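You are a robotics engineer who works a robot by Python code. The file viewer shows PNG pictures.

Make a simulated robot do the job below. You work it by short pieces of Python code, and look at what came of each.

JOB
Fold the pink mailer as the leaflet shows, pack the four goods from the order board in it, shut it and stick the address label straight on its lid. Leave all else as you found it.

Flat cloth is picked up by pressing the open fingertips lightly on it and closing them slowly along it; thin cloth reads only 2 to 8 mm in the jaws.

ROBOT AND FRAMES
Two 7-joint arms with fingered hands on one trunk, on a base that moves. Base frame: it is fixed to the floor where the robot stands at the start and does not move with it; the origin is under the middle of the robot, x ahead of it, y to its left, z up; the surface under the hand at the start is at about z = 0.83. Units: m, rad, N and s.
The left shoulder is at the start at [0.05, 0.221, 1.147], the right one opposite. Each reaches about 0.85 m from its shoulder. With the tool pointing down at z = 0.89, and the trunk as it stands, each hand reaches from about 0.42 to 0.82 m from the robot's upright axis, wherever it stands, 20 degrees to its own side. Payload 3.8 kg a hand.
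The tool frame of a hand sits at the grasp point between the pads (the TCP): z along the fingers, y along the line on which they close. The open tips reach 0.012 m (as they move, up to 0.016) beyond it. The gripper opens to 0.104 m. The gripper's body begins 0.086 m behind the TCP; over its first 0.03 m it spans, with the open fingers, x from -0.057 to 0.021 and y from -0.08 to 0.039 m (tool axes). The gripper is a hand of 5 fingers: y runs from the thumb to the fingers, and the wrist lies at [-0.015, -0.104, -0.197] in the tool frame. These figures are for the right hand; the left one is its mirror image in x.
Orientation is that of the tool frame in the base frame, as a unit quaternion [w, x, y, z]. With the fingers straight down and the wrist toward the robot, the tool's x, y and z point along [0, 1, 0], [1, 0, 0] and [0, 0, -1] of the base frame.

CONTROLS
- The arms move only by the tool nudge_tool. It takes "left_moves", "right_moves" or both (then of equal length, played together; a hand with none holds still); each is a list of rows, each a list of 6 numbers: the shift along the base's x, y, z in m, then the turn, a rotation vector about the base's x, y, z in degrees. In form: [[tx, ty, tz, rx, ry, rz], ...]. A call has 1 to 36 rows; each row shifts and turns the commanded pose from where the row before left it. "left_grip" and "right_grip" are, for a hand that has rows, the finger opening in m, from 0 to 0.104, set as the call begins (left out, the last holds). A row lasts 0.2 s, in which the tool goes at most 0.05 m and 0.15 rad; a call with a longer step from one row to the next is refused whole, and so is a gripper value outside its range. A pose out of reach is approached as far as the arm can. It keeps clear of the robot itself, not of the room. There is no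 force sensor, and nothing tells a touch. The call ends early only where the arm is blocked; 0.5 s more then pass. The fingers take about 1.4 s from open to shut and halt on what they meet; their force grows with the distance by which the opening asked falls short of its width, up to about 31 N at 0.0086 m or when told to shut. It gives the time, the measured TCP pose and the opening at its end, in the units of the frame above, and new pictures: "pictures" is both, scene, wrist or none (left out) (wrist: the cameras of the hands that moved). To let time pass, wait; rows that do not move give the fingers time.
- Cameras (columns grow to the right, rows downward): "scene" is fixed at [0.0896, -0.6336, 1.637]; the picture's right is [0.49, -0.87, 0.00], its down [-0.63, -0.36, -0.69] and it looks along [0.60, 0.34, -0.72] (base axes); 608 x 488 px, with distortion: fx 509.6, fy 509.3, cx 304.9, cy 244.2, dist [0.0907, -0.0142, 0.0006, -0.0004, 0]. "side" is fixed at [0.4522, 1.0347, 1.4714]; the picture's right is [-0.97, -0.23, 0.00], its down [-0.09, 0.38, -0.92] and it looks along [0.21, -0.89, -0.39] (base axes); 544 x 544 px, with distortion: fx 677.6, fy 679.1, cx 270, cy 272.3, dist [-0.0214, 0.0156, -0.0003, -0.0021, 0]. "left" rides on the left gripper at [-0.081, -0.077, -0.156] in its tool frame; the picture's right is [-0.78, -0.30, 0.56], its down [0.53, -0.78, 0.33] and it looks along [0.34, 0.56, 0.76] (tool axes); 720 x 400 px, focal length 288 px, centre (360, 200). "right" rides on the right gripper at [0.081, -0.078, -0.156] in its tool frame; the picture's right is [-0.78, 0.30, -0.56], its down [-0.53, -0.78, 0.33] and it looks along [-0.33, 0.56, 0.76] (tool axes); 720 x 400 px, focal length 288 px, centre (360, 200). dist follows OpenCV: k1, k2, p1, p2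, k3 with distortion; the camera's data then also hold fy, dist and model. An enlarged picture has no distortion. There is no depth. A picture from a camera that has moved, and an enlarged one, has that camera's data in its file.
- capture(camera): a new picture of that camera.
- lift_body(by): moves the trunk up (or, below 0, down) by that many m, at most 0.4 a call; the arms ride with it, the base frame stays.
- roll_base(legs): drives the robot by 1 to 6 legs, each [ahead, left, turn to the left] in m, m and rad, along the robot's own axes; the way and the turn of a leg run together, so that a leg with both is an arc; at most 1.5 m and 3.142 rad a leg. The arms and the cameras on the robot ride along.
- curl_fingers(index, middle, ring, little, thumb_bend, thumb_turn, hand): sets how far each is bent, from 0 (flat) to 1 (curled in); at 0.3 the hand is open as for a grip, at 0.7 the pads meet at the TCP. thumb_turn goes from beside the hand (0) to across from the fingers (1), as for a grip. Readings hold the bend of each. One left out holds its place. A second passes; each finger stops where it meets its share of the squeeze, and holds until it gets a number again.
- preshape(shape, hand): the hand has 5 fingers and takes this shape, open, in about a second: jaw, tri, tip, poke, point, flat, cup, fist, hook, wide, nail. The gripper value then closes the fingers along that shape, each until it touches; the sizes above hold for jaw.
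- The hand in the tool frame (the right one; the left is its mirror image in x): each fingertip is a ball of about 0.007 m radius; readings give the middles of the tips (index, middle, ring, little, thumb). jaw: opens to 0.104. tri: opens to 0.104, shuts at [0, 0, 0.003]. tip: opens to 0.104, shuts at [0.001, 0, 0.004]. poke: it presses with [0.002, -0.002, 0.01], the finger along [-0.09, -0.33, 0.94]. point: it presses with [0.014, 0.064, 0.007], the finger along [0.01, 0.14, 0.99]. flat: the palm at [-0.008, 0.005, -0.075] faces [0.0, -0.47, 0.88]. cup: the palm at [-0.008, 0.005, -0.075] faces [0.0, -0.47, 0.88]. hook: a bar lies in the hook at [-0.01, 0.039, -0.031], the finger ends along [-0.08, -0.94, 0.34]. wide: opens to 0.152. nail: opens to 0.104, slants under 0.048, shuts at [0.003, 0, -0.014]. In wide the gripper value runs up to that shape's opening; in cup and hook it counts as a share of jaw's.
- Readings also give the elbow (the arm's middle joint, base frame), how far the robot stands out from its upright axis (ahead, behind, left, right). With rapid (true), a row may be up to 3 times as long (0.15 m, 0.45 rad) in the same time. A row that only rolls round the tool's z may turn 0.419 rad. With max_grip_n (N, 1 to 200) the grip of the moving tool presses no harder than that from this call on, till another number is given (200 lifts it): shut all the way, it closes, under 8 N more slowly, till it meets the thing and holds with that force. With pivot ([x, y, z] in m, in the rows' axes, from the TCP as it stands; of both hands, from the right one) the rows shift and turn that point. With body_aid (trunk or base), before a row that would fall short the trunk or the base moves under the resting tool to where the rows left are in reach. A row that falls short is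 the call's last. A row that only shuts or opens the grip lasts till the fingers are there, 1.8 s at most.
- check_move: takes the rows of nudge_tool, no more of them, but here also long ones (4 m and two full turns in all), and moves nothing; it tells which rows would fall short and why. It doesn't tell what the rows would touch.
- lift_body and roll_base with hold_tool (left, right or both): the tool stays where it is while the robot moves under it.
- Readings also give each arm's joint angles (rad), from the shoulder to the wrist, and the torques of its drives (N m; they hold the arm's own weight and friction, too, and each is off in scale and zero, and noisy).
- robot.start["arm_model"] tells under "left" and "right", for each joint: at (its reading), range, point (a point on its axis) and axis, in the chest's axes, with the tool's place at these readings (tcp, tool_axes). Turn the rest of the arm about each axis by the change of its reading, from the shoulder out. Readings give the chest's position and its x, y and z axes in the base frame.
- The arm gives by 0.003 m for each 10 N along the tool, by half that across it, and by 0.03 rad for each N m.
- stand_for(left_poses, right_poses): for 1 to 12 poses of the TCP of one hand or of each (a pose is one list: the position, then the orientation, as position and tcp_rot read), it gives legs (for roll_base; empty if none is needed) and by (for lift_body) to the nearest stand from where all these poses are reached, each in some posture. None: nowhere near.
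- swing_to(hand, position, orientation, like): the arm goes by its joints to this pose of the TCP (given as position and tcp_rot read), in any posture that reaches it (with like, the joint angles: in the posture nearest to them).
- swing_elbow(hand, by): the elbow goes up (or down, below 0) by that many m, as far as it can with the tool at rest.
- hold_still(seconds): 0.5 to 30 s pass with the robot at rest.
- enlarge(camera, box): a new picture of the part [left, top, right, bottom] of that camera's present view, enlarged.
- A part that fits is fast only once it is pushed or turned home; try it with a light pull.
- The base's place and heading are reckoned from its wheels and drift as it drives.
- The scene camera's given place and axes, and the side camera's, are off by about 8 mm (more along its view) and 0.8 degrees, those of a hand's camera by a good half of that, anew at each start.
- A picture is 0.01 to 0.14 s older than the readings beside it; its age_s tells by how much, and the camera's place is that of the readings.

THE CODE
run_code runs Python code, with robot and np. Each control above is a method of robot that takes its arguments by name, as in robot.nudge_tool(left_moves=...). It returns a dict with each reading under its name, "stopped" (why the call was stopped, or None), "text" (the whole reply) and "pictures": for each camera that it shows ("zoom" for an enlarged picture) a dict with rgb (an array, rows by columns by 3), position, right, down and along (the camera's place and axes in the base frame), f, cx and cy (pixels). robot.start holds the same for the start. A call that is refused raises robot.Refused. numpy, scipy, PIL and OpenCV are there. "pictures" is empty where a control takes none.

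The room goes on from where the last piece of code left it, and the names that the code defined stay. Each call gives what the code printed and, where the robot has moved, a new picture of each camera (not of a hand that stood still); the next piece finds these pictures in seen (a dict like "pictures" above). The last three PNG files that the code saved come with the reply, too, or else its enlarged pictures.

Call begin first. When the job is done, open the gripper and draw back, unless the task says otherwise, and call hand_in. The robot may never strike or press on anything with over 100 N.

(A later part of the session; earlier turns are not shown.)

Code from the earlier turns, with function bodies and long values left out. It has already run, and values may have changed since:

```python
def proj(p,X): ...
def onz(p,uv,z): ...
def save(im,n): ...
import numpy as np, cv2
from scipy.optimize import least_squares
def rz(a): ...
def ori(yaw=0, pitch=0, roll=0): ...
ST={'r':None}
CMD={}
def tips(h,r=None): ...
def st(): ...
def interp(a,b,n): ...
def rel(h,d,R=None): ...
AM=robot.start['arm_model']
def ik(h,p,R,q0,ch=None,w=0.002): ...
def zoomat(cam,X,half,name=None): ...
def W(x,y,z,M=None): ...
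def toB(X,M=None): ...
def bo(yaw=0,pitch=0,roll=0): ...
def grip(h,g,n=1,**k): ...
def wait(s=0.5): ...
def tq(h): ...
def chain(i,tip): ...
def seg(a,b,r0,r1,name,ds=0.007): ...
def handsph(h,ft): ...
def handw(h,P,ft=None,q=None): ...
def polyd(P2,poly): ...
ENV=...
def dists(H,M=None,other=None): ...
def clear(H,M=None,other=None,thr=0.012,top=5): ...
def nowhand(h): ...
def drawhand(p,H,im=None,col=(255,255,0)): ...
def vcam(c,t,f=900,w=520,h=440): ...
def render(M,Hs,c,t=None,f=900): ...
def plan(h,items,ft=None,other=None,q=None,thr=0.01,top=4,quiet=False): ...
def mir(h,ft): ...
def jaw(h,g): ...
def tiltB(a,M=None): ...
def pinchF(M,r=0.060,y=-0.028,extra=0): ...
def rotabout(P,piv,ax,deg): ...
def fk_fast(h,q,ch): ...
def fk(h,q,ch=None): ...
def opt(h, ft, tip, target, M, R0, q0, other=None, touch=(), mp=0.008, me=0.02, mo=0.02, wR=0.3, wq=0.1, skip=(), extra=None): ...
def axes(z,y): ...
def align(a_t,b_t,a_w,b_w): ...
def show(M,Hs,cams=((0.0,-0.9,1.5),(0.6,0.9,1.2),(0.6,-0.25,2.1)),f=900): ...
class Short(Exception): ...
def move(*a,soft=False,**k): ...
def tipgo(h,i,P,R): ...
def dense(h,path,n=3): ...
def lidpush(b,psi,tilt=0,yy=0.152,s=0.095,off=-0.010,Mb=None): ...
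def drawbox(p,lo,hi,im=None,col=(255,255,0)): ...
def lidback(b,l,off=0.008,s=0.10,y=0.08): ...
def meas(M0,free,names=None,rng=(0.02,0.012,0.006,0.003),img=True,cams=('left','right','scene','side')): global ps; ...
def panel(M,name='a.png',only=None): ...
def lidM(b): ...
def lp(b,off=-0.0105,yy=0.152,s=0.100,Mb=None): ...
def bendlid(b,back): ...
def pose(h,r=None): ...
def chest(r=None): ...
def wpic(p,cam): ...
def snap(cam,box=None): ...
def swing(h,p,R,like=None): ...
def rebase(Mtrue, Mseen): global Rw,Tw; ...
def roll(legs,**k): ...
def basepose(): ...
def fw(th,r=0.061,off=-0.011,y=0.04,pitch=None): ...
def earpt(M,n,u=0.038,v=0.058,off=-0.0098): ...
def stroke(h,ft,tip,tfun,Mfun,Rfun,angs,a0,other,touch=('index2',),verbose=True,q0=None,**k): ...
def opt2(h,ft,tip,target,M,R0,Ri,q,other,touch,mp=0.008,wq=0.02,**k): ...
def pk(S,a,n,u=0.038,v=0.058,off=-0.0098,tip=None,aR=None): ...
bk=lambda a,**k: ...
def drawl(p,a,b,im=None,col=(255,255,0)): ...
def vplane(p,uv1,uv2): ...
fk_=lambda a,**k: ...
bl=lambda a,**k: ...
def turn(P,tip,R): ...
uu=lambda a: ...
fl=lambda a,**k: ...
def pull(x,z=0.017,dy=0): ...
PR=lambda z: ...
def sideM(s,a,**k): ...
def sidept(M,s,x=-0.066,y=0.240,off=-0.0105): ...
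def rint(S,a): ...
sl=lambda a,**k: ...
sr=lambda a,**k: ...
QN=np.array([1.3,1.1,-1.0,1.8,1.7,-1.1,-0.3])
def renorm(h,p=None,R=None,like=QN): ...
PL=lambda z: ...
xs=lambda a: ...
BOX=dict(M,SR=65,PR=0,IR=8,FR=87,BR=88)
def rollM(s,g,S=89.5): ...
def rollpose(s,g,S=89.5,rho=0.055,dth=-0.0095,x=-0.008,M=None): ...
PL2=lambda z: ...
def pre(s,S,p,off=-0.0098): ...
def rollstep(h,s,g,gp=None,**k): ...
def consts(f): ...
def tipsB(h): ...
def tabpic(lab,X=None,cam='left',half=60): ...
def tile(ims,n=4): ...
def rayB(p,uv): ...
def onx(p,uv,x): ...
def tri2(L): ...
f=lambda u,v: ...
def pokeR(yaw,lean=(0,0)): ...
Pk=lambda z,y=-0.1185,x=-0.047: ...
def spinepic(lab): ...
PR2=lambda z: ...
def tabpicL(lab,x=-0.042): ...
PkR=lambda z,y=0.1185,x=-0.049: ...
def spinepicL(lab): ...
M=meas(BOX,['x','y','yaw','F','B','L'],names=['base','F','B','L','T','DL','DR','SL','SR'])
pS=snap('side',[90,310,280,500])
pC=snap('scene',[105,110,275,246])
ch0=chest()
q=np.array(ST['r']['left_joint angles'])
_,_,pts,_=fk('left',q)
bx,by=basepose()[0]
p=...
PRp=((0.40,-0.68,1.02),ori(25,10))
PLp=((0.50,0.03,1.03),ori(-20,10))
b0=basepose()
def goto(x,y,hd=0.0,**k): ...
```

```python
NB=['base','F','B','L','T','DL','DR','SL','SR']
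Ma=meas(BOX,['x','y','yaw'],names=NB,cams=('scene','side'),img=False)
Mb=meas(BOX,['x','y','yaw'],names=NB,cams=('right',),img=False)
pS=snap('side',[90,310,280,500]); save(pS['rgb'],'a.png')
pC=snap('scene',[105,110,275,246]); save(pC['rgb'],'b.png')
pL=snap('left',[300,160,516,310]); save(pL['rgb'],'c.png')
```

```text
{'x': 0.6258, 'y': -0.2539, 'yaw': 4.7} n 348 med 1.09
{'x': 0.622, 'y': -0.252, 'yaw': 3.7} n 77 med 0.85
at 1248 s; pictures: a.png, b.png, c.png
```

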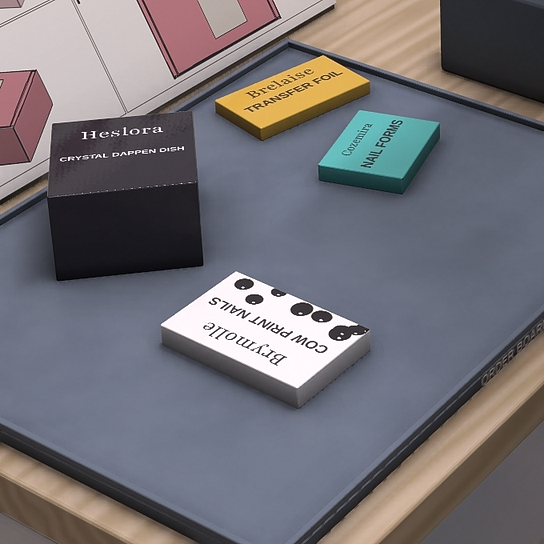

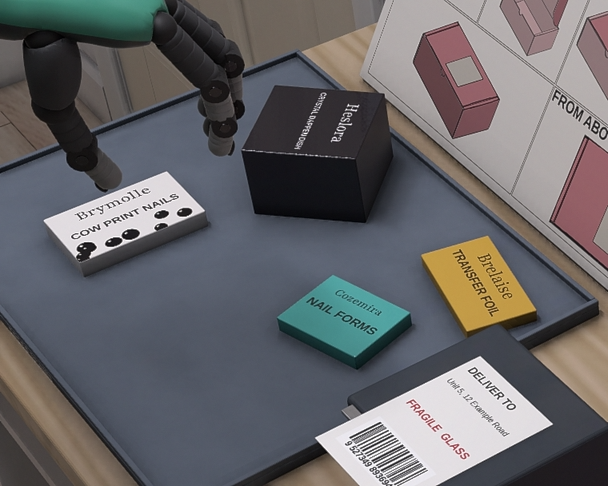

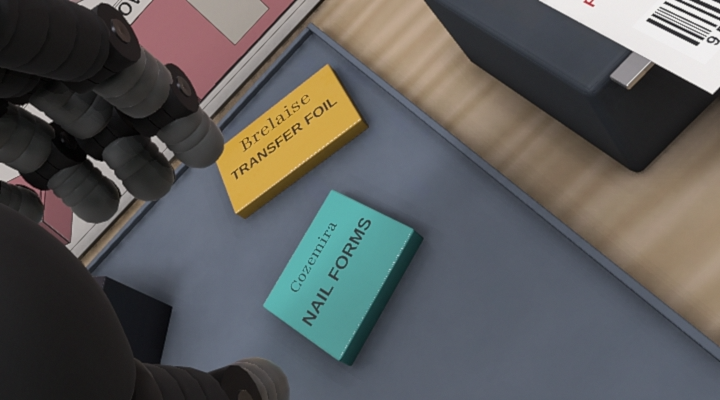

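```python
def gcorner(G,sx,sy,top):
    return rz(G['yaw'])@np.array([sx*G['l']/2,sy*G['w']/2,0])+np.array([G['x'],G['y'],G['z0']+top*G['h']])
def fitgood(G,obs,free=('x','y','yaw','l','w','h','z0')):
    G=dict(G); sc=np.array([1.0 if k=='yaw' else 0.001 for k in free])
    def f(v):
        Q=dict(G); Q.update({k:G[k]+d*s for k,d,s in zip(free,v,sc)})
        return np.concatenate([proj(p,gcorner(Q,*c))-np.array(uv) for p,c,uv in obs])
    s=least_squares(f,np.zeros(len(free))); G.update({k:float(G[k]+d*c) for k,d,c in zip(free,s.x,sc)})
    print({k:round(G[k],4) for k in G},'rms %.1f max %.1f'%(np.sqrt((s.fun**2).mean()),np.abs(s.fun).max())); return G
def auto(G,views):
    # match each picked point with the nearest predicted corner
    obs=[]
    for p,top,L in views:
        for uv in L:
            cs=[(sx,sy,top) for sx in(1,-1) for sy in(1,-1)]; obs.append((p,min(cs,key=lambda c:np.linalg.norm(proj(p,gcorner(G,*c))-uv)),uv))
    return obs
def init(p,L,z,h):
    X=np.array([onz(p,uv,z) for uv in L]); c=X.mean(0); d=X[1]-X[0]; e=X[2]-X[1]
    return dict(x=c[0],y=c[1],yaw=np.degrees(np.arctan2(d[1],d[0])),l=np.linalg.norm(d),w=np.linalg.norm(e),h=h,z0=z-h)
GD={}
D={'cube':([(241,151),(362,162),(384,94),(274,85)],0.06,[(pC,0,[(254,213),(366,223),(393,153)]),(pS,1,[(50,124),(192,112),(197,182),(48,197)]),(pS,0,[(56,281),(202,265)])]),
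'white':([(80,262),(205,211),(166,171),(43,219)],0.014,[(pC,0,[(84,276),(207,224)]),(pS,1,[(160,325),(236,271),(370,329),(297,388)]),(pS,0,[(161,343),(298,407),(371,347)])]),
'teal':([(278,318),(357,356),(411,314),(333,275)],0.012,[(pC,0,[(279,330),(358,368),(411,326)]),(pS,1,[(318,164),(359,110),(440,123),(403,179)]),(pS,0,[(319,180),(403,194),(440,138)])]),
'yellow':([(421,254),(466,334),(536,310),(489,236)],0.011,[(pC,0,[(537,320)]),(pS,1,[(215,100),(325,56),(370,82),(260,128)]),(pS,0,[(216,113),(261,141),(370,94)])])}
for n,(L,h,V) in D.items():
    G=init(pC,L,0.835+h,h); print(n,end=' '); GD[n]=fitgood(G,auto(G,[(pC,1,L)]+V))
print('left cam:')
for n,V in (('teal',[(pL,1,[(332,190),(414,231),(341,360),(263,306)]),(pL,0,[(422,238),(351,365)])]),('yellow',[(pL,1,[(328,65),(362,121),(237,212)]),(pL,0,[(367,127),(244,217)])])):
    G=fitgood(GD[n],auto(GD[n],V),free=('x','y','yaw'))
```

```text
cube {'x': 0.7794, 'y': 0.4438, 'yaw': -46.0015, 'l': 0.082, 'w': 0.0816, 'h': 0.0535, 'z0': 0.8446} rms 1.5 max 4.6
white {'x': 0.6428, 'y': 0.4846, 'yaw': -1.1551, 'l': 0.0941, 'w': 0.0595, 'h': 0.0118, 'z0': 0.8457} rms 0.8 max 2.1
teal {'x': 0.7062, 'y': 0.2981, 'yaw': -73.7701, 'l': 0.0688, 'w': 0.0539, 'h': 0.0107, 'z0': 0.8436} rms 1.1 max 2.3
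yellow {'x': 0.7956, 'y': 0.273, 'yaw': -104.1861, 'l': 0.0887, 'w': 0.0496, 'h': 0.0091, 'z0': 0.8428} rms 0.8 max 1.9
left cam:
{'x': 0.7062, 'y': 0.3016, 'yaw': -74.2947, 'l': 0.0688, 'w': 0.0539, 'h': 0.0107, 'z0': 0.8436} rms 0.9 max 1.7
{'x': 0.7957, 'y': 0.2754, 'yaw': -104.7883, 'l': 0.0887, 'w': 0.0496, 'h': 0.0091, 'z0': 0.8428} rms 1.4 max 2.4
at 1248 s; pictures: none, as the robot has not moved
```

```python
print(ENV)
ENV['cube']=((0.72,0.385,0.8),(0.84,0.503,0.90))
BOX.update(x=0.6235,y=-0.2525,yaw=4.1)
G=GD['white']; hw=G['yaw']-90
J=jaw('left',0.072); print(J.round(4))
Ph=(np.array([G['x'],G['y'],0.92]),ori(hw))
o=plan('left',[(str(i),P,BOX) for i,P in enumerate(interp(CMD['left'],Ph,3)+[(np.array([G['x'],G['y'],0.856]),ori(hw))])],ft=J,thr=0.03)
o=plan('left',[('place',(W(0.005,0.048,z),bo(-90)),BOX) for z in (0.14,0.08,0.04,0.012)],ft=J,thr=0.02,top=7,other=nowhand('right'))
o=plan('left',[('cube',(W(0.005,-0.042,z),bo(-90)),BOX) for z in (0.17,0.08,0.044)],ft=jaw('left',0.09),thr=0.02,top=7,other=nowhand('right'))
move(left=[(np.array([0.62,0.40,1.0]),ori(-60)),Ph],step=0.035,lg=0.072); wait(0.5)
pL=zoomat('left',[G['x'],G['y'],0.85],150,'a.png')
```

```text
{'table': ((0.501, -0.565, 0.2), (1.08, 0.62, 0.8305)), 'shelf': ((0.705, -1.0, 0), (1.1, -0.588, 2.0)), 'wall': ((1.085, -1, 0), (1.2, 1, 2)), 'disp': ((0.64, 0.055, 0.8), (0.759, 0.168, 0.901)), 'label': ((0.605, 0.07, 0.893), (0.7, 0.155, 0.901)), 'leaflet': ((0.88, 0.13, 0.8), (1.08, 0.62, 0.9)), 'leaflet2': ((0.905, 0.13, 0.9), (1.08, 0.62, 0.97)), 'leaflet3': ((0.93, 0.13, 0.97), (1.08, 0.62, 1.15))}
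[[-0.006   0.043   0.0033]
 [ 0.011   0.043   0.004 ]
 [ 0.0277  0.044   0.    ]
 [ 0.0427  0.0425 -0.0168]
 [-0.     -0.044   0.0023]]
0 e0 j4:0.78 elb [0.22 0.51 1.13] 
1 e0 j6:0.54 elb [0.27 0.49 1.1 ] 
2 e2 j6:0.13 elb [0.39 0.4  1.13] 
3 e7 j4:0.16 elb [0.39 0.39 1.1 ] table/middle2:14 table/index2:15 table/thumb2:15 table/ring2:18
place e0 j2:0.25 elb [0.43 0.15 1.11] 
place e0 j2:0.26 elb [0.43 0.16 1.08] IL/thumb2:11 PL/thumb2:12
place e0 j2:0.25 elb [0.42 0.15 1.06] IL/thumb2:6 PL/thumb1:12 BL/thumb2:13 FL/thumb2:14 SL/thumb2:15
place e0 j2:0.23 elb [0.42 0.15 1.05] base/middle2:1 base/index2:2 base/thumb2:2 table/middle2:3 table/index2:4 table/thumb2:4 base/ring2:5
cube e23 j2:0.03 elb [0.41 0.09 1.17] 
cube e23 j2:0.03 elb [0.41 0.09 1.12] IR/middle2:10 PR/middle2:11 IR/ring2:12 IR/index2:14 PR/ring2:14 PR/index2:15 SR/middle2:19
cube e25 j2:0.03 elb [0.41 0.09 1.1 ] IR/middle1:5 PR/middle1:6 IR/ring2:10 PR/ring1:12 BR/middle1:13 SR/middle1:15 IR/index2:15
at 1252 s; pictures: scene, left, side, a.png
```

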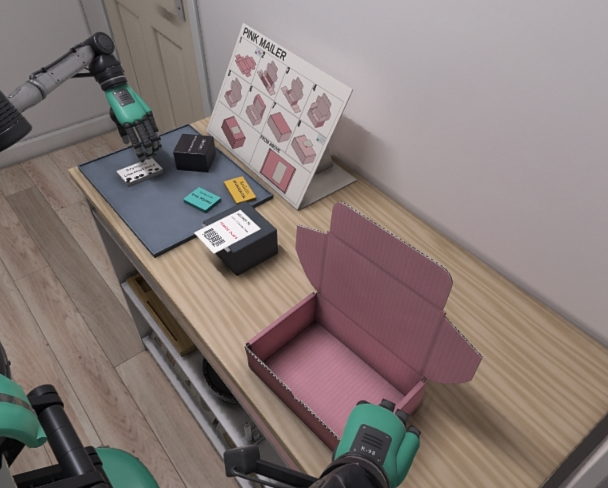

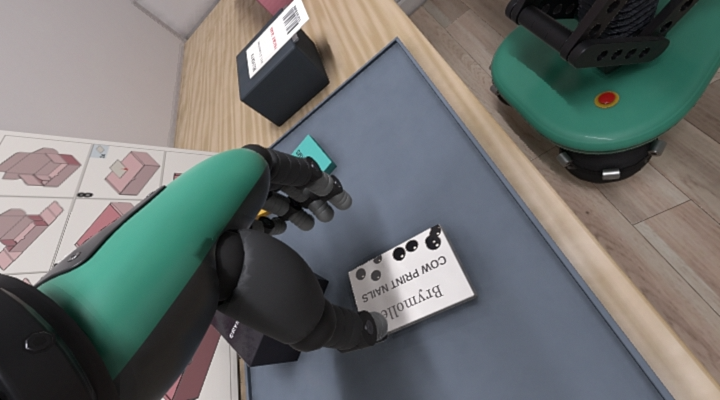

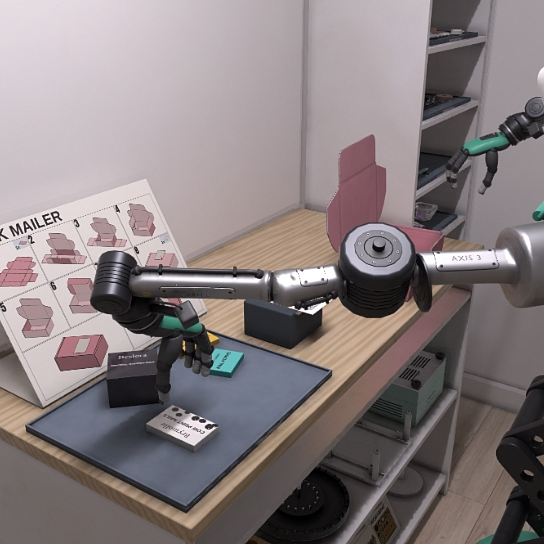

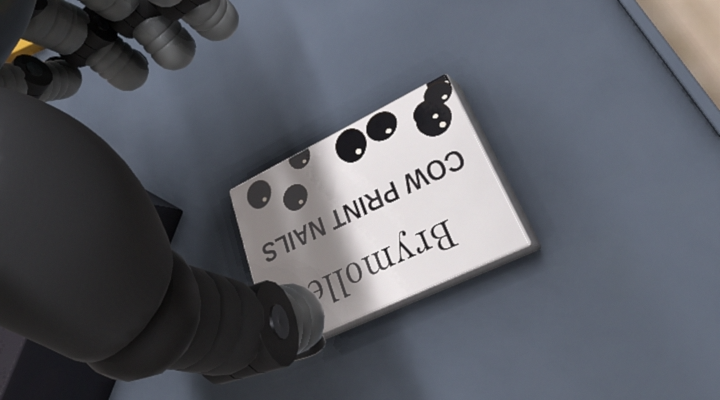

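```python
V1=[(pL,1,[(230,190),(447,73),(533,243)]),(pL,0,[(539,247)])]
G=fitgood(GD['white'],auto(GD['white'],V1),free=('x','y','yaw'))
G=fitgood(GD['white'],auto(GD['white'],V1),free=('x','y','yaw','z0'))
goto(0.10,0.16,hold_tool='left'); st()
pL2=zoomat('left',[G['x'],G['y'],0.85],150,'a.png')
```

```text
{'x': 0.6426, 'y': 0.4904, 'yaw': -1.907, 'l': 0.0941, 'w': 0.0595, 'h': 0.0118, 'z0': 0.8457} rms 2.7 max 4.7
{'x': 0.6439, 'y': 0.489, 'yaw': -1.868, 'l': 0.0941, 'w': 0.0595, 'h': 0.0118, 'z0': 0.8398} rms 1.1 max 2.1
(array([0.098 , 0.1608]), np.float64(-0.23530012383030177))
left p [0.6438 0.4818 0.9217] err [0. 0. 0.] [0. 0. 0.] gap 0.0757 q [1.23, 0.915, -0.853, 1.182, 1.817, -1.635, -1.361] elb [0.33 0.6  1.07]
right p [ 0.5144 -0.2612  1.0223] err [0. 0. 0.] [0. 0. 0.] gap 0.0504 q [1.049, 2.072, -0.958, 2.068, 2.26, -0.695, -0.59] elb [ 0.07 -0.33  1.24]
t 1256.6 chest [0.112 0.16  1.152] base [0.1462, 0.1161, -0.351]
at 1257 s; pictures: scene, right, side, a.png
```

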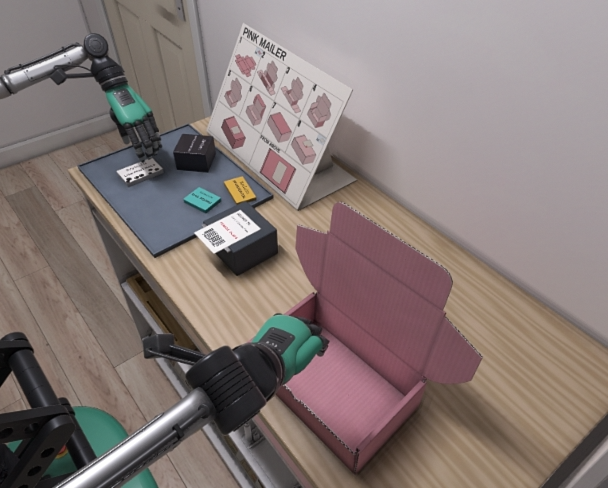

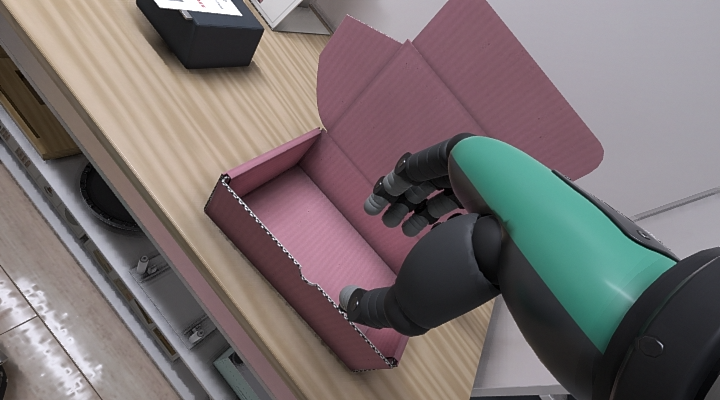

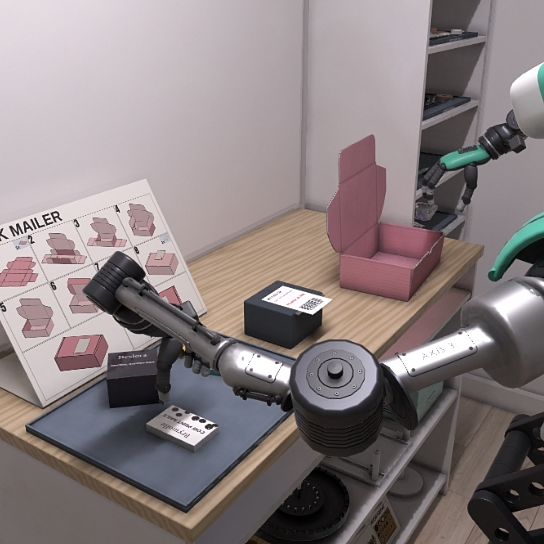

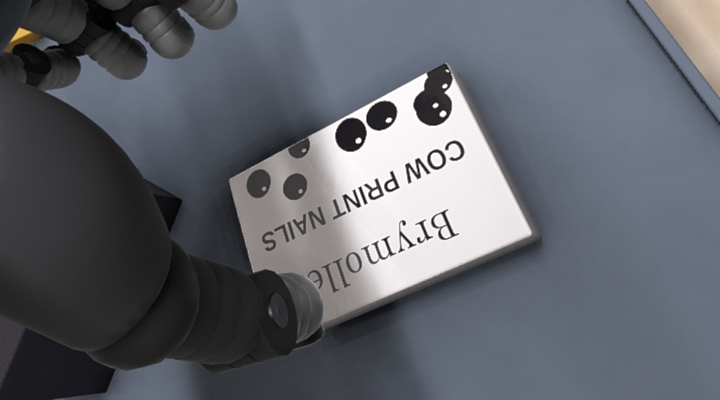

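```python
V2=[(pL2,1,[(229,179),(447,63),(535,233)]),(pL2,0,[(542,238)])]
G=fitgood(G,auto(G,V2),free=('x','y','yaw','z0'))
move(left=(np.array([G['x']-0.0,G['y'],0.878]),ori(G['yaw']-90)),step=0.015); wait(0.5)
pL3=zoomat('left',[G['x'],G['y'],0.85],150,'a.png')
print(tips('left').round(4),ST['r']['left_fingertips'])
print([proj(pL3,gcorner(G,sx,sy,1)).round() for sx in (1,-1) for sy in (1,-1)])
```

```text
{'x': 0.643, 'y': 0.4909, 'yaw': -1.9061, 'l': 0.0941, 'w': 0.0595, 'h': 0.0118, 'z0': 0.8411} rms 1.0 max 1.4
[[0.6361 0.449  0.8737]
 [0.653  0.4488 0.8732]
 [0.6693 0.4476 0.8781]
 [0.6849 0.4463 0.8914]
 [0.6462 0.5357 0.8742]] [[-0.0066, 0.0433, 0.0042], [0.0103, 0.043, 0.0047], [0.0266, 0.0436, -0.0002], [0.0423, 0.0444, -0.0135], [0.0006, -0.0437, 0.0039]]
[array([262., 362.]), array([219., 185.]), array([541., 217.]), array([447.,  37.])]
at 1258 s; pictures: scene, left, side, a.png
```

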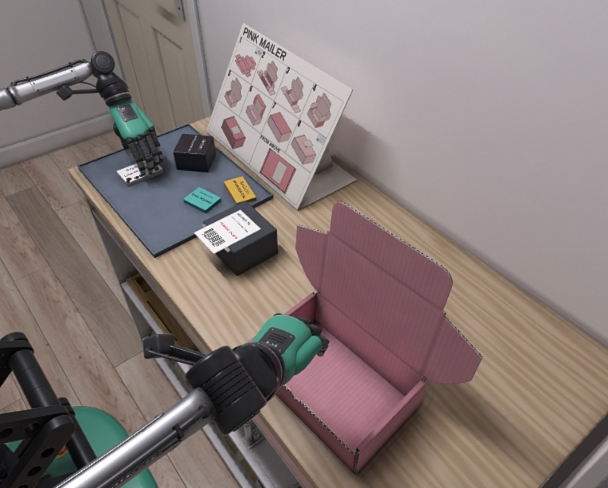

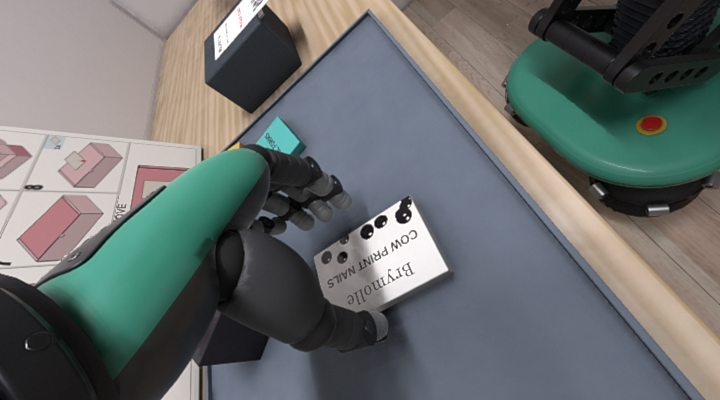

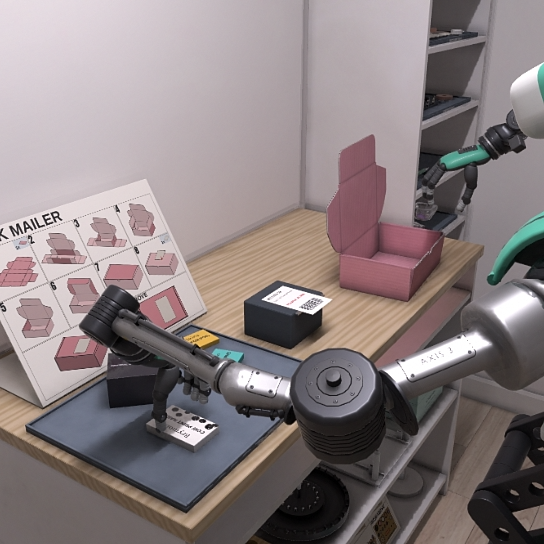

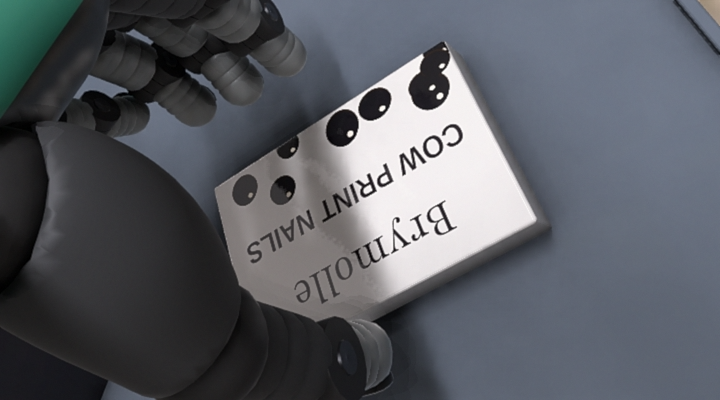

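```python
V3=[(pL3,1,[(215,189),(445,40),(538,221)]),(pL3,0,[(549,227)])]
G=fitgood(G,auto(G,V2+V3),free=('x','y','yaw','z0','l','w','h'))
Rg=ori(G['yaw']-90); t0={h:tq(h) for h in ('left','right')}
def touchdown(h,x,y,R,z,zmin,dz=0.002,thr=0.0022):
    while True:
        move(**{h:(np.array([x,y,z]),R)},step=0.008); wait(0.5)
        e=pose(h)[0][2]-z; print('z %.4f err %.1f'%(z,e*1000),'tips z',(tips(h)[[0,1,4],2]).round(4))
        if e>thr or z<=zmin: return z,e
        z-=dz
z,e=touchdown('left',G['x']-0.001,G['y'],Rg,0.856,0.844)
```

```text
{'x': 0.6444, 'y': 0.4907, 'yaw': -2.0502, 'l': 0.0954, 'w': 0.0599, 'h': 0.0098, 'z0': 0.8419} rms 1.9 max 3.4
z 0.8560 err 0.9 tips z [0.8526 0.8521 0.8531]
z 0.8540 err 1.8 tips z [0.8515 0.851  0.852 ]
z 0.8520 err 0.9 tips z [0.8486 0.8481 0.8491]
z 0.8500 err 1.1 tips z [0.8468 0.8463 0.8473]
z 0.8480 err 1.8 tips z [0.8454 0.8459 0.8459]
z 0.8460 err 3.3 tips z [0.8463 0.8462 0.8462]
at 1266 s; pictures: scene, left, side
```

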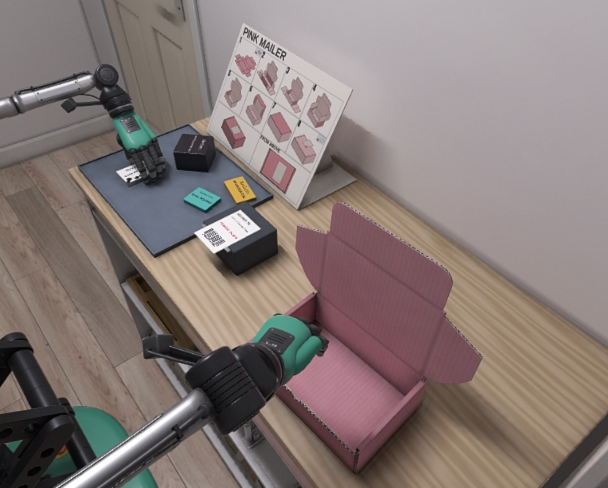

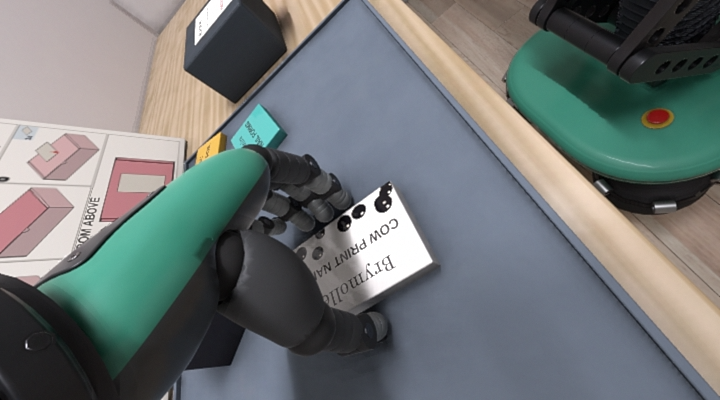

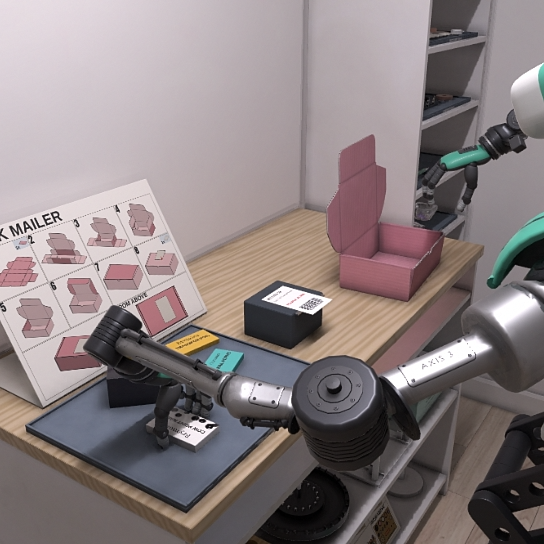

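```python
ZB=0.839
move(left=(np.array([G['x']-0.001,G['y'],0.8485]),Rg),step=0.008)
grip('left',0.045,6,max_grip_n=8); print(ST['r']['left_finger_gap'],ST['r']['left_fingertips'])
move(left=rel('left',(0,0,0.012)),step=0.004)
move(left=rel('left',(0,0,0.03)),step=0.01); wait(0.5)
print(ST['r']['left_finger_gap'],ST['r']['left_fingertips'])
p=zoomat('left',pose('left')[0],150,'a.png'); p=zoomat('side',pose('left')[0],50,'b.png')
```

```text
0.0554 [[-0.0063, 0.0353, 0.0046], [0.0107, 0.037, 0.0043], [0.0277, 0.0356, 0.0012], [0.0418, 0.0317, -0.0127], [0.0002, -0.035, 0.0032]]
0.0553 [[-0.0063, 0.0353, 0.0046], [0.0107, 0.037, 0.0043], [0.0277, 0.0356, 0.0012], [0.0418, 0.0317, -0.0127], [0.0002, -0.035, 0.0032]]
at 1270 s; pictures: scene, left, side, a.png, b.png
```

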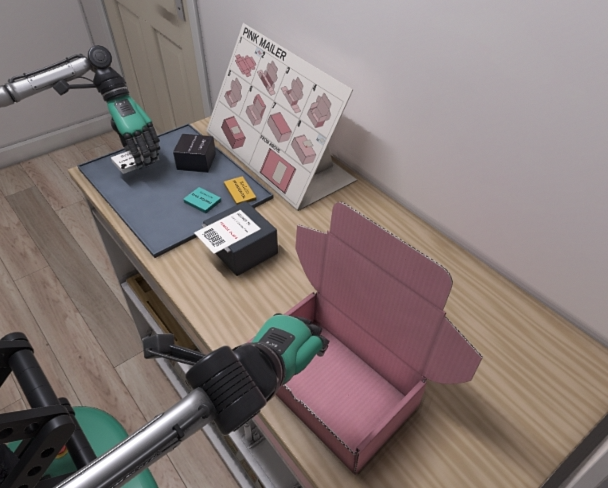

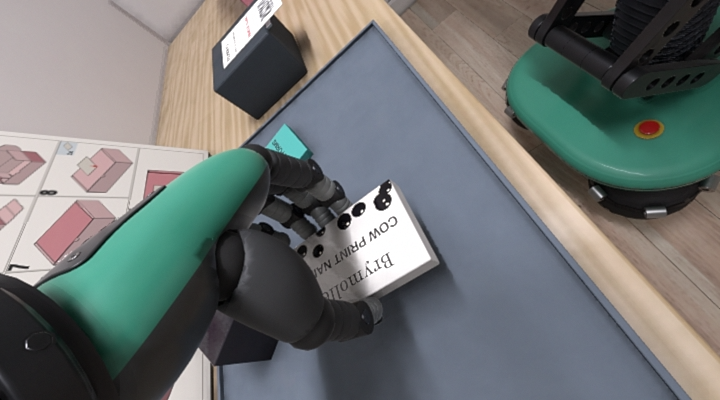

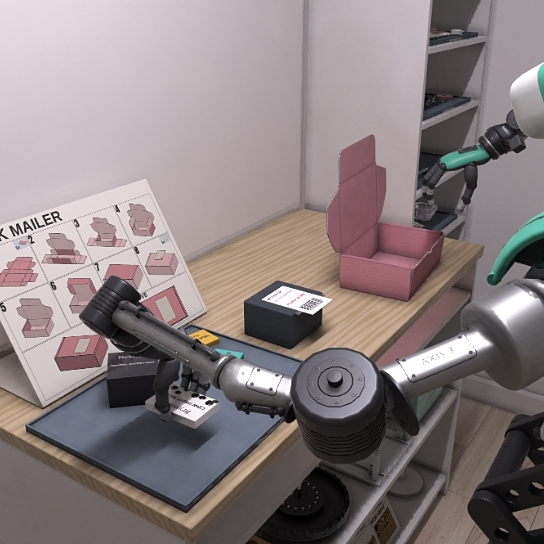

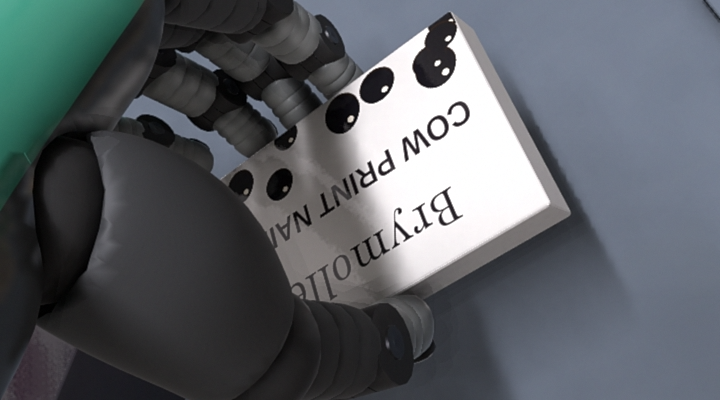

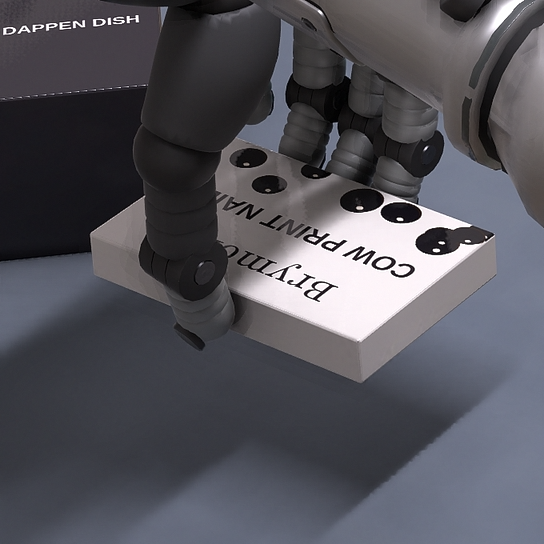

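```python
move(left=[rel('left',(0,0,0.06)),(np.array([0.60,0.40,0.99]),ori(-86))],step=0.025)
goto(0.10,-0.10)
Mb=meas(BOX,['x','y','yaw'],names=NB,cams=('left','right'),img=False)
BOX.update(x=Mb['x'],y=Mb['y'],yaw=Mb['yaw'])
JW=np.array(ST['r']['left_fingertips'])
its=[(str(i),P,BOX) for i,P in enumerate(interp(CMD['left'],(W(0.003,0.048,0.14),bo(-90)),4))]+[('z%.3f'%z,(W(0.003,0.048,z),bo(-90)),BOX) for z in (0.08,0.04,0.012)]
o=plan('left',its,thr=0.03,top=5,other=nowhand('right'))
move(left=(W(0.003,0.048,0.125),bo(-90)),step=0.025); wait(0.5)
Mb=meas(BOX,['x','y','yaw'],names=NB,cams=('left','right')); print(ST['r']['left_finger_gap'])
```

```text
(array([ 0.106 , -0.0983]), np.float64(0.681432348379013))
{'x': 0.623, 'y': -0.2554, 'yaw': 3.9} n 239 med 0.88
0 e0 j6:0.53 elb [0.35 0.32 1.07] 
1 e0 j6:0.59 elb [0.39 0.28 1.07] 
2 e0 j6:0.64 elb [0.42 0.22 1.07] 
3 e0 j2:0.59 elb [0.44 0.15 1.08] 
z0.080 e0 j2:0.60 elb [0.43 0.15 1.05] IL/thumb2:16 PL/thumb2:17 SL/thumb2:25
z0.040 e0 j2:0.60 elb [0.42 0.15 1.04] IL/thumb2:12 PL/thumb1:16 BL/thumb2:19 FL/thumb2:20 SL/thumb2:21
z0.012 e0 j2:0.60 elb [0.42 0.15 1.02] base/middle2:1 base/index2:1 base/thumb2:1 table/middle2:3 table/index2:3
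{'x': 0.6246, 'y': -0.2554, 'yaw': 3.9} n 203 med 0.64
0.0552
at 1279 s; pictures: scene, right, left, side, a.png
```

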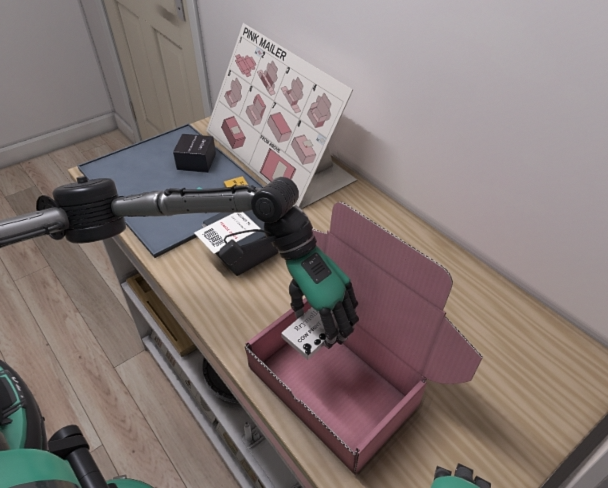

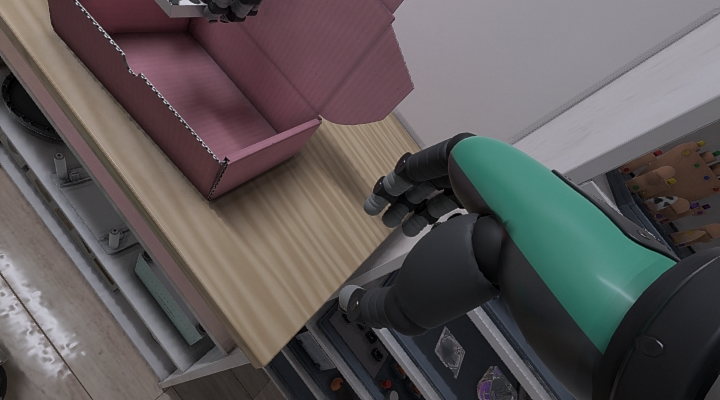

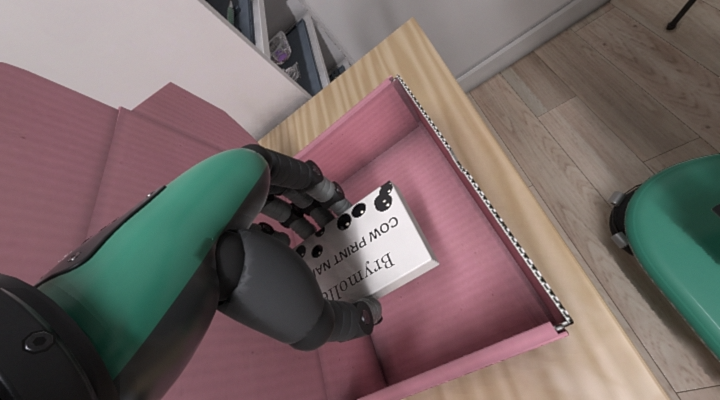

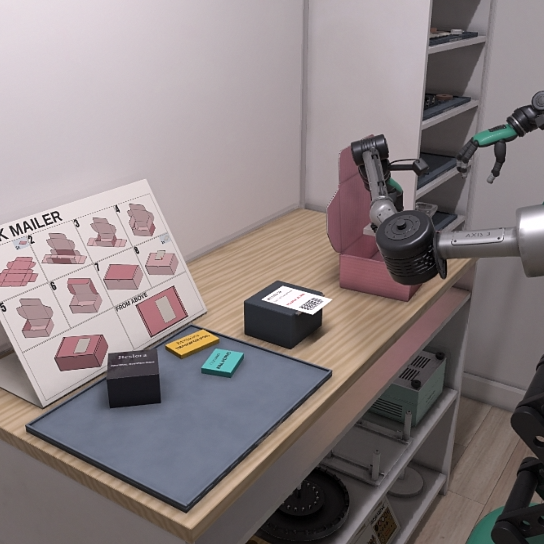

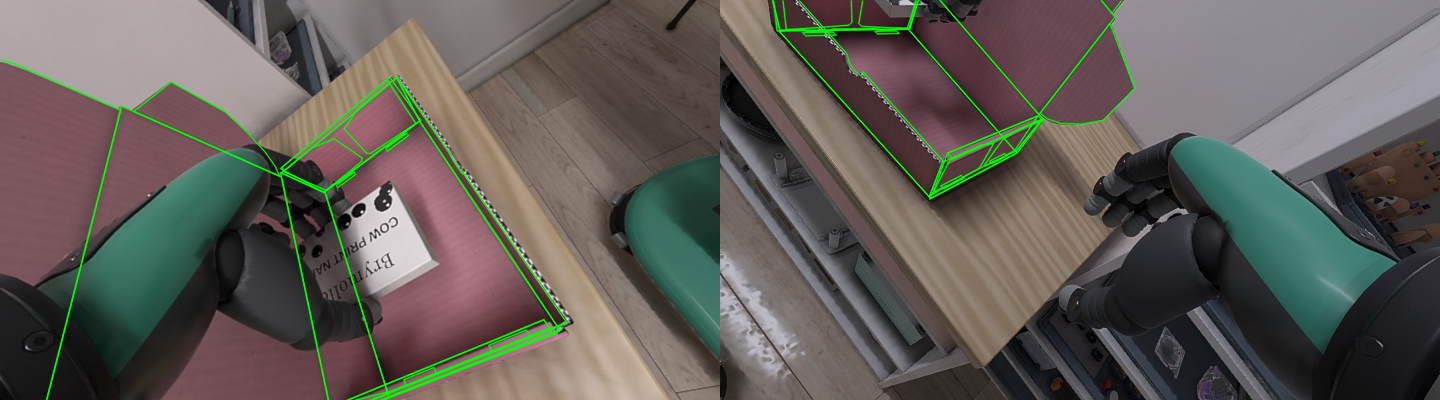

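```python
BOX.update(x=Mb['x'],y=Mb['y'],yaw=Mb['yaw'])
Rb=bo(-90); X=W(0.005,0.046,0)
move(left=(W(0.005,0.046,0.03),Rb),step=0.02)
z,e=touchdown('left',X[0],X[1],Rb,0.846,0.840,thr=0.002)
grip('left',0.068,5); print(tipsB('left'))
move(left=(W(0.005,0.046,0.04),Rb),step=0.008)
move(left=(W(0.003,0.048,0.135),Rb),step=0.02); wait(0.5)
p=zoomat('left',W(0,0.04,0.01),200,'a.png')
```

```text
z 0.8460 err 1.8 tips z [0.8435 0.8432 0.8447]
z 0.8440 err 1.2 tips z [0.8409 0.8406 0.8421]
z 0.8420 err 2.6 tips z [0.8402 0.8414 0.8418]
[[-0.6, 5.3, 7.3], [16.1, 2.9, 7.5], [33.5, 4.0, 10.6], [48.6, 2.7, 24.2], [5.3, 87.6, 7.7]]
at 1290 s; pictures: scene, left, side, a.png
```

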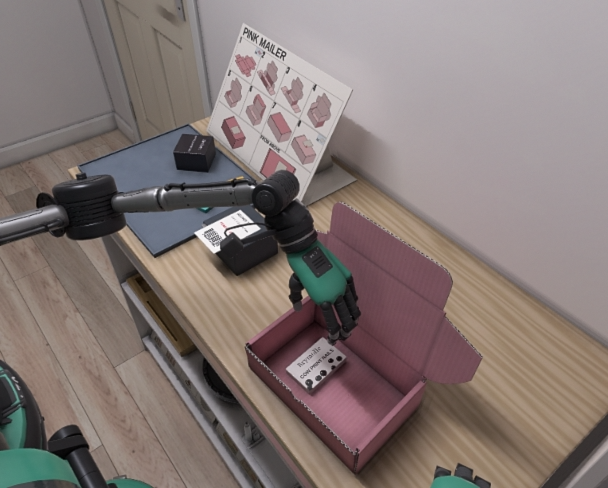

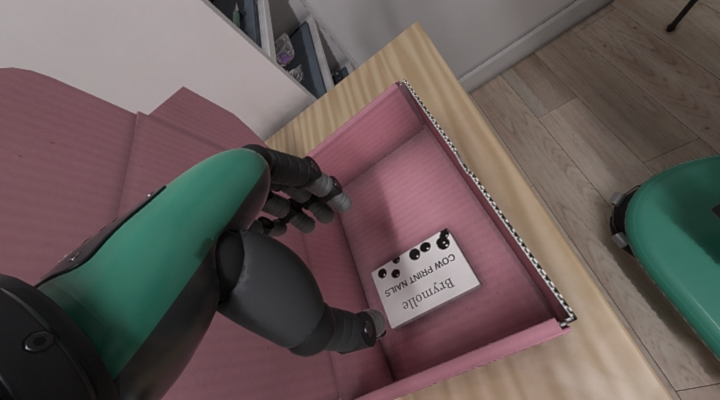

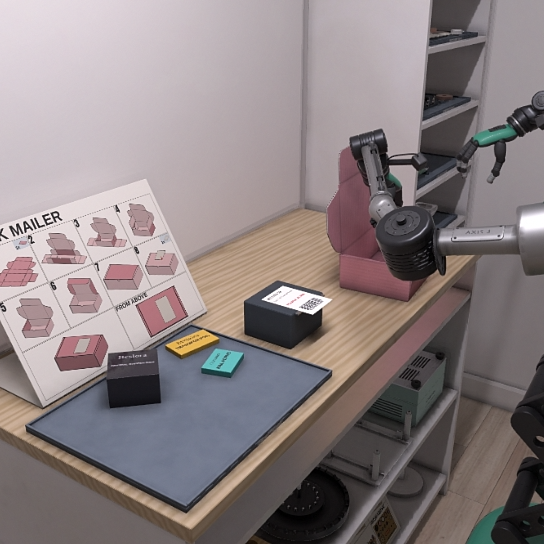

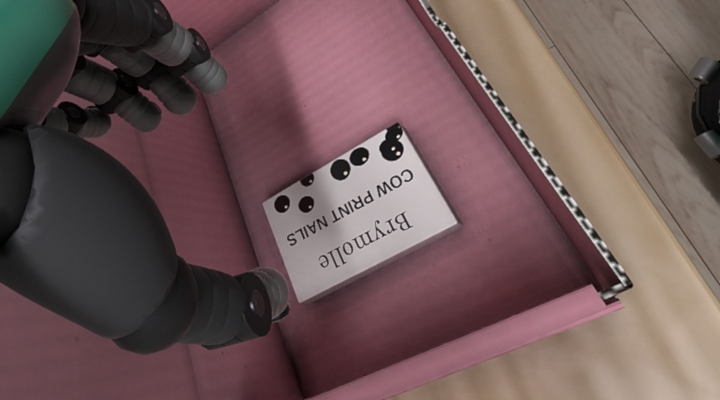

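```python
Gw=dict(G,x=W(0.005,0.046,0)[0],y=W(0.005,0.046,0)[1],yaw=BOX['yaw'],z0=0.833,h=0.012)
Gw=fitgood(Gw,auto(Gw,[(p,1,[(263,204),(399,123),(457,222),(298,303)])]),free=('x','y','yaw','h')); print(toB([Gw['x'],Gw['y'],0]),Gw['yaw']-BOX['yaw'])
G=dict(GD['teal'],z0=ZB); hw=G['yaw']+90
way=[(np.array([0.60,-0.05,1.0]),ori(-55)),(np.array([0.65,0.2,1.0]),ori(-10)),(np.array([G['x'],G['y'],0.97]),ori(hw)),(np.array([G['x'],G['y'],0.89]),ori(hw))]
o=plan('left',[(str(i),P,BOX) for i,P in enumerate(way+[(np.array([G['x'],G['y'],0.849]),ori(hw))])],thr=0.04,top=4)
move(left=way,step=0.035,lg=0.068); wait(0.5)
pL2=zoomat('left',[G['x'],G['y'],0.85],130,'a.png')
print([proj(pL2,gcorner(G,sx,sy,1)).round() for sx in (1,-1) for sy in (1,-1)])
```

```text
{'x': 0.6302, 'y': -0.2118, 'yaw': 4.7581, 'l': 0.0954, 'w': 0.0599, 'h': 0.0106, 'z0': 0.833} rms 0.8 max 1.4
[ 0.0086  0.0431 -0.833 ] 0.8374844857692985
0 e0 j4:0.60 elb [0.38 0.29 1.07] DL/little2:35
1 e0 j4:0.63 elb [0.27 0.38 1.11] 
2 e0 j6:0.72 elb [0.29 0.37 1.1 ] 
3 e0 j6:0.89 elb [0.28 0.37 1.08] cube/little2:27 cube/ring2:39
4 e0 j4:0.97 elb [0.28 0.37 1.07] table/thumb2:7 table/index2:7 table/middle2:7 table/ring2:11
[array([426.,  54.]), array([515., 236.]), array([239., 172.]), array([293., 351.])]
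at 1295 s; pictures: scene, left, side, a.png
```

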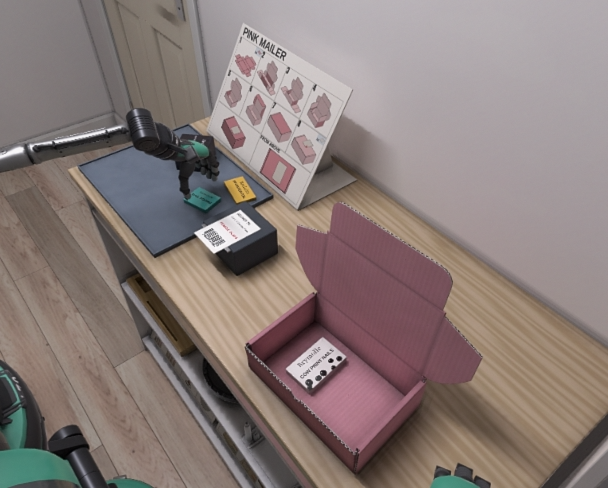

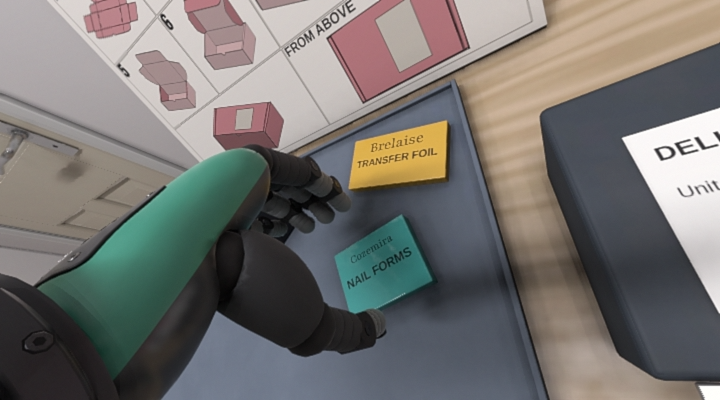

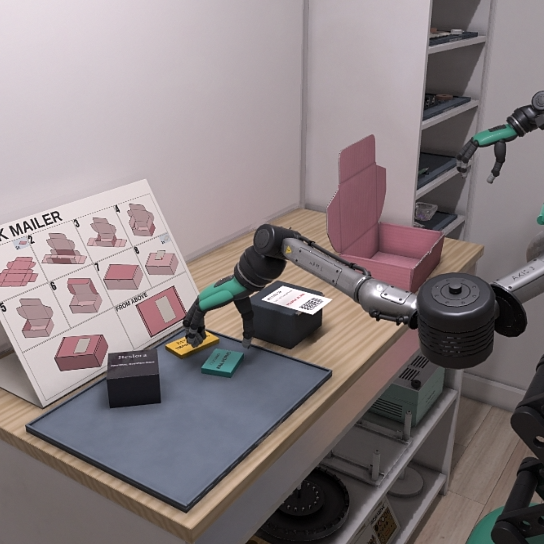

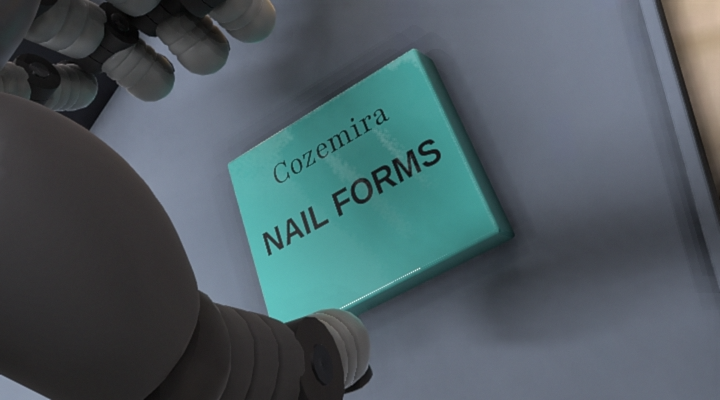

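```python
G=fitgood(G,auto(G,[(pL2,1,[(228,165),(414,48),(503,232)]),(pL2,0,[(514,237)])]),free=('x','y','yaw','h'))
Rg=ori(G['yaw']+90)
move(left=(np.array([G['x'],G['y'],0.862]),Rg),step=0.012)
z,e=touchdown('left',G['x'],G['y'],Rg,0.852,0.845,thr=0.0024)
zc=z+e-0.0007; print(zc)
move(left=(np.array([G['x'],G['y'],zc]),Rg),step=0.008)
grip('left',0.040,6,max_grip_n=8); print(ST['r']['left_finger_gap'],ST['r']['left_fingertips'])
move(left=rel('left',(0,0,0.012)),step=0.004)
move(left=rel('left',(0,0,0.03)),step=0.01); wait(0.5)
print(ST['r']['left_finger_gap'],ST['r']['left_fingertips'])
p=zoomat('left',pose('left')[0],150,'a.png'); p=zoomat('side',pose('left')[0],50,'b.png')
```

```text
{'x': 0.7082, 'y': 0.3012, 'yaw': -74.4069, 'l': 0.0688, 'w': 0.0539, 'h': 0.0118, 'z0': 0.839} rms 1.8 max 3.6
z 0.8520 err 0.6 tips z [0.8482 0.8484 0.8492]
z 0.8500 err 2.0 tips z [0.8476 0.8478 0.8486]
z 0.8480 err 1.9 tips z [0.8457 0.8465 0.8463]
z 0.8460 err 3.8 tips z [0.8458 0.8458 0.846 ]
0.8490999999999999
0.0499 [[-0.0058, 0.0325, 0.0043], [0.0113, 0.0333, 0.0038], [0.0281, 0.0319, 0.0011], [0.0431, 0.0274, -0.0122], [-0.0002, -0.0322, 0.0029]]
0.0495 [[-0.0058, 0.0325, 0.0043], [0.0111, 0.0323, 0.0036], [0.0281, 0.0319, 0.0011], [0.0431, 0.0274, -0.0122], [-0.0005, -0.0339, 0.0037]]
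at 1305 s; pictures: scene, left, side, a.png, b.png
```

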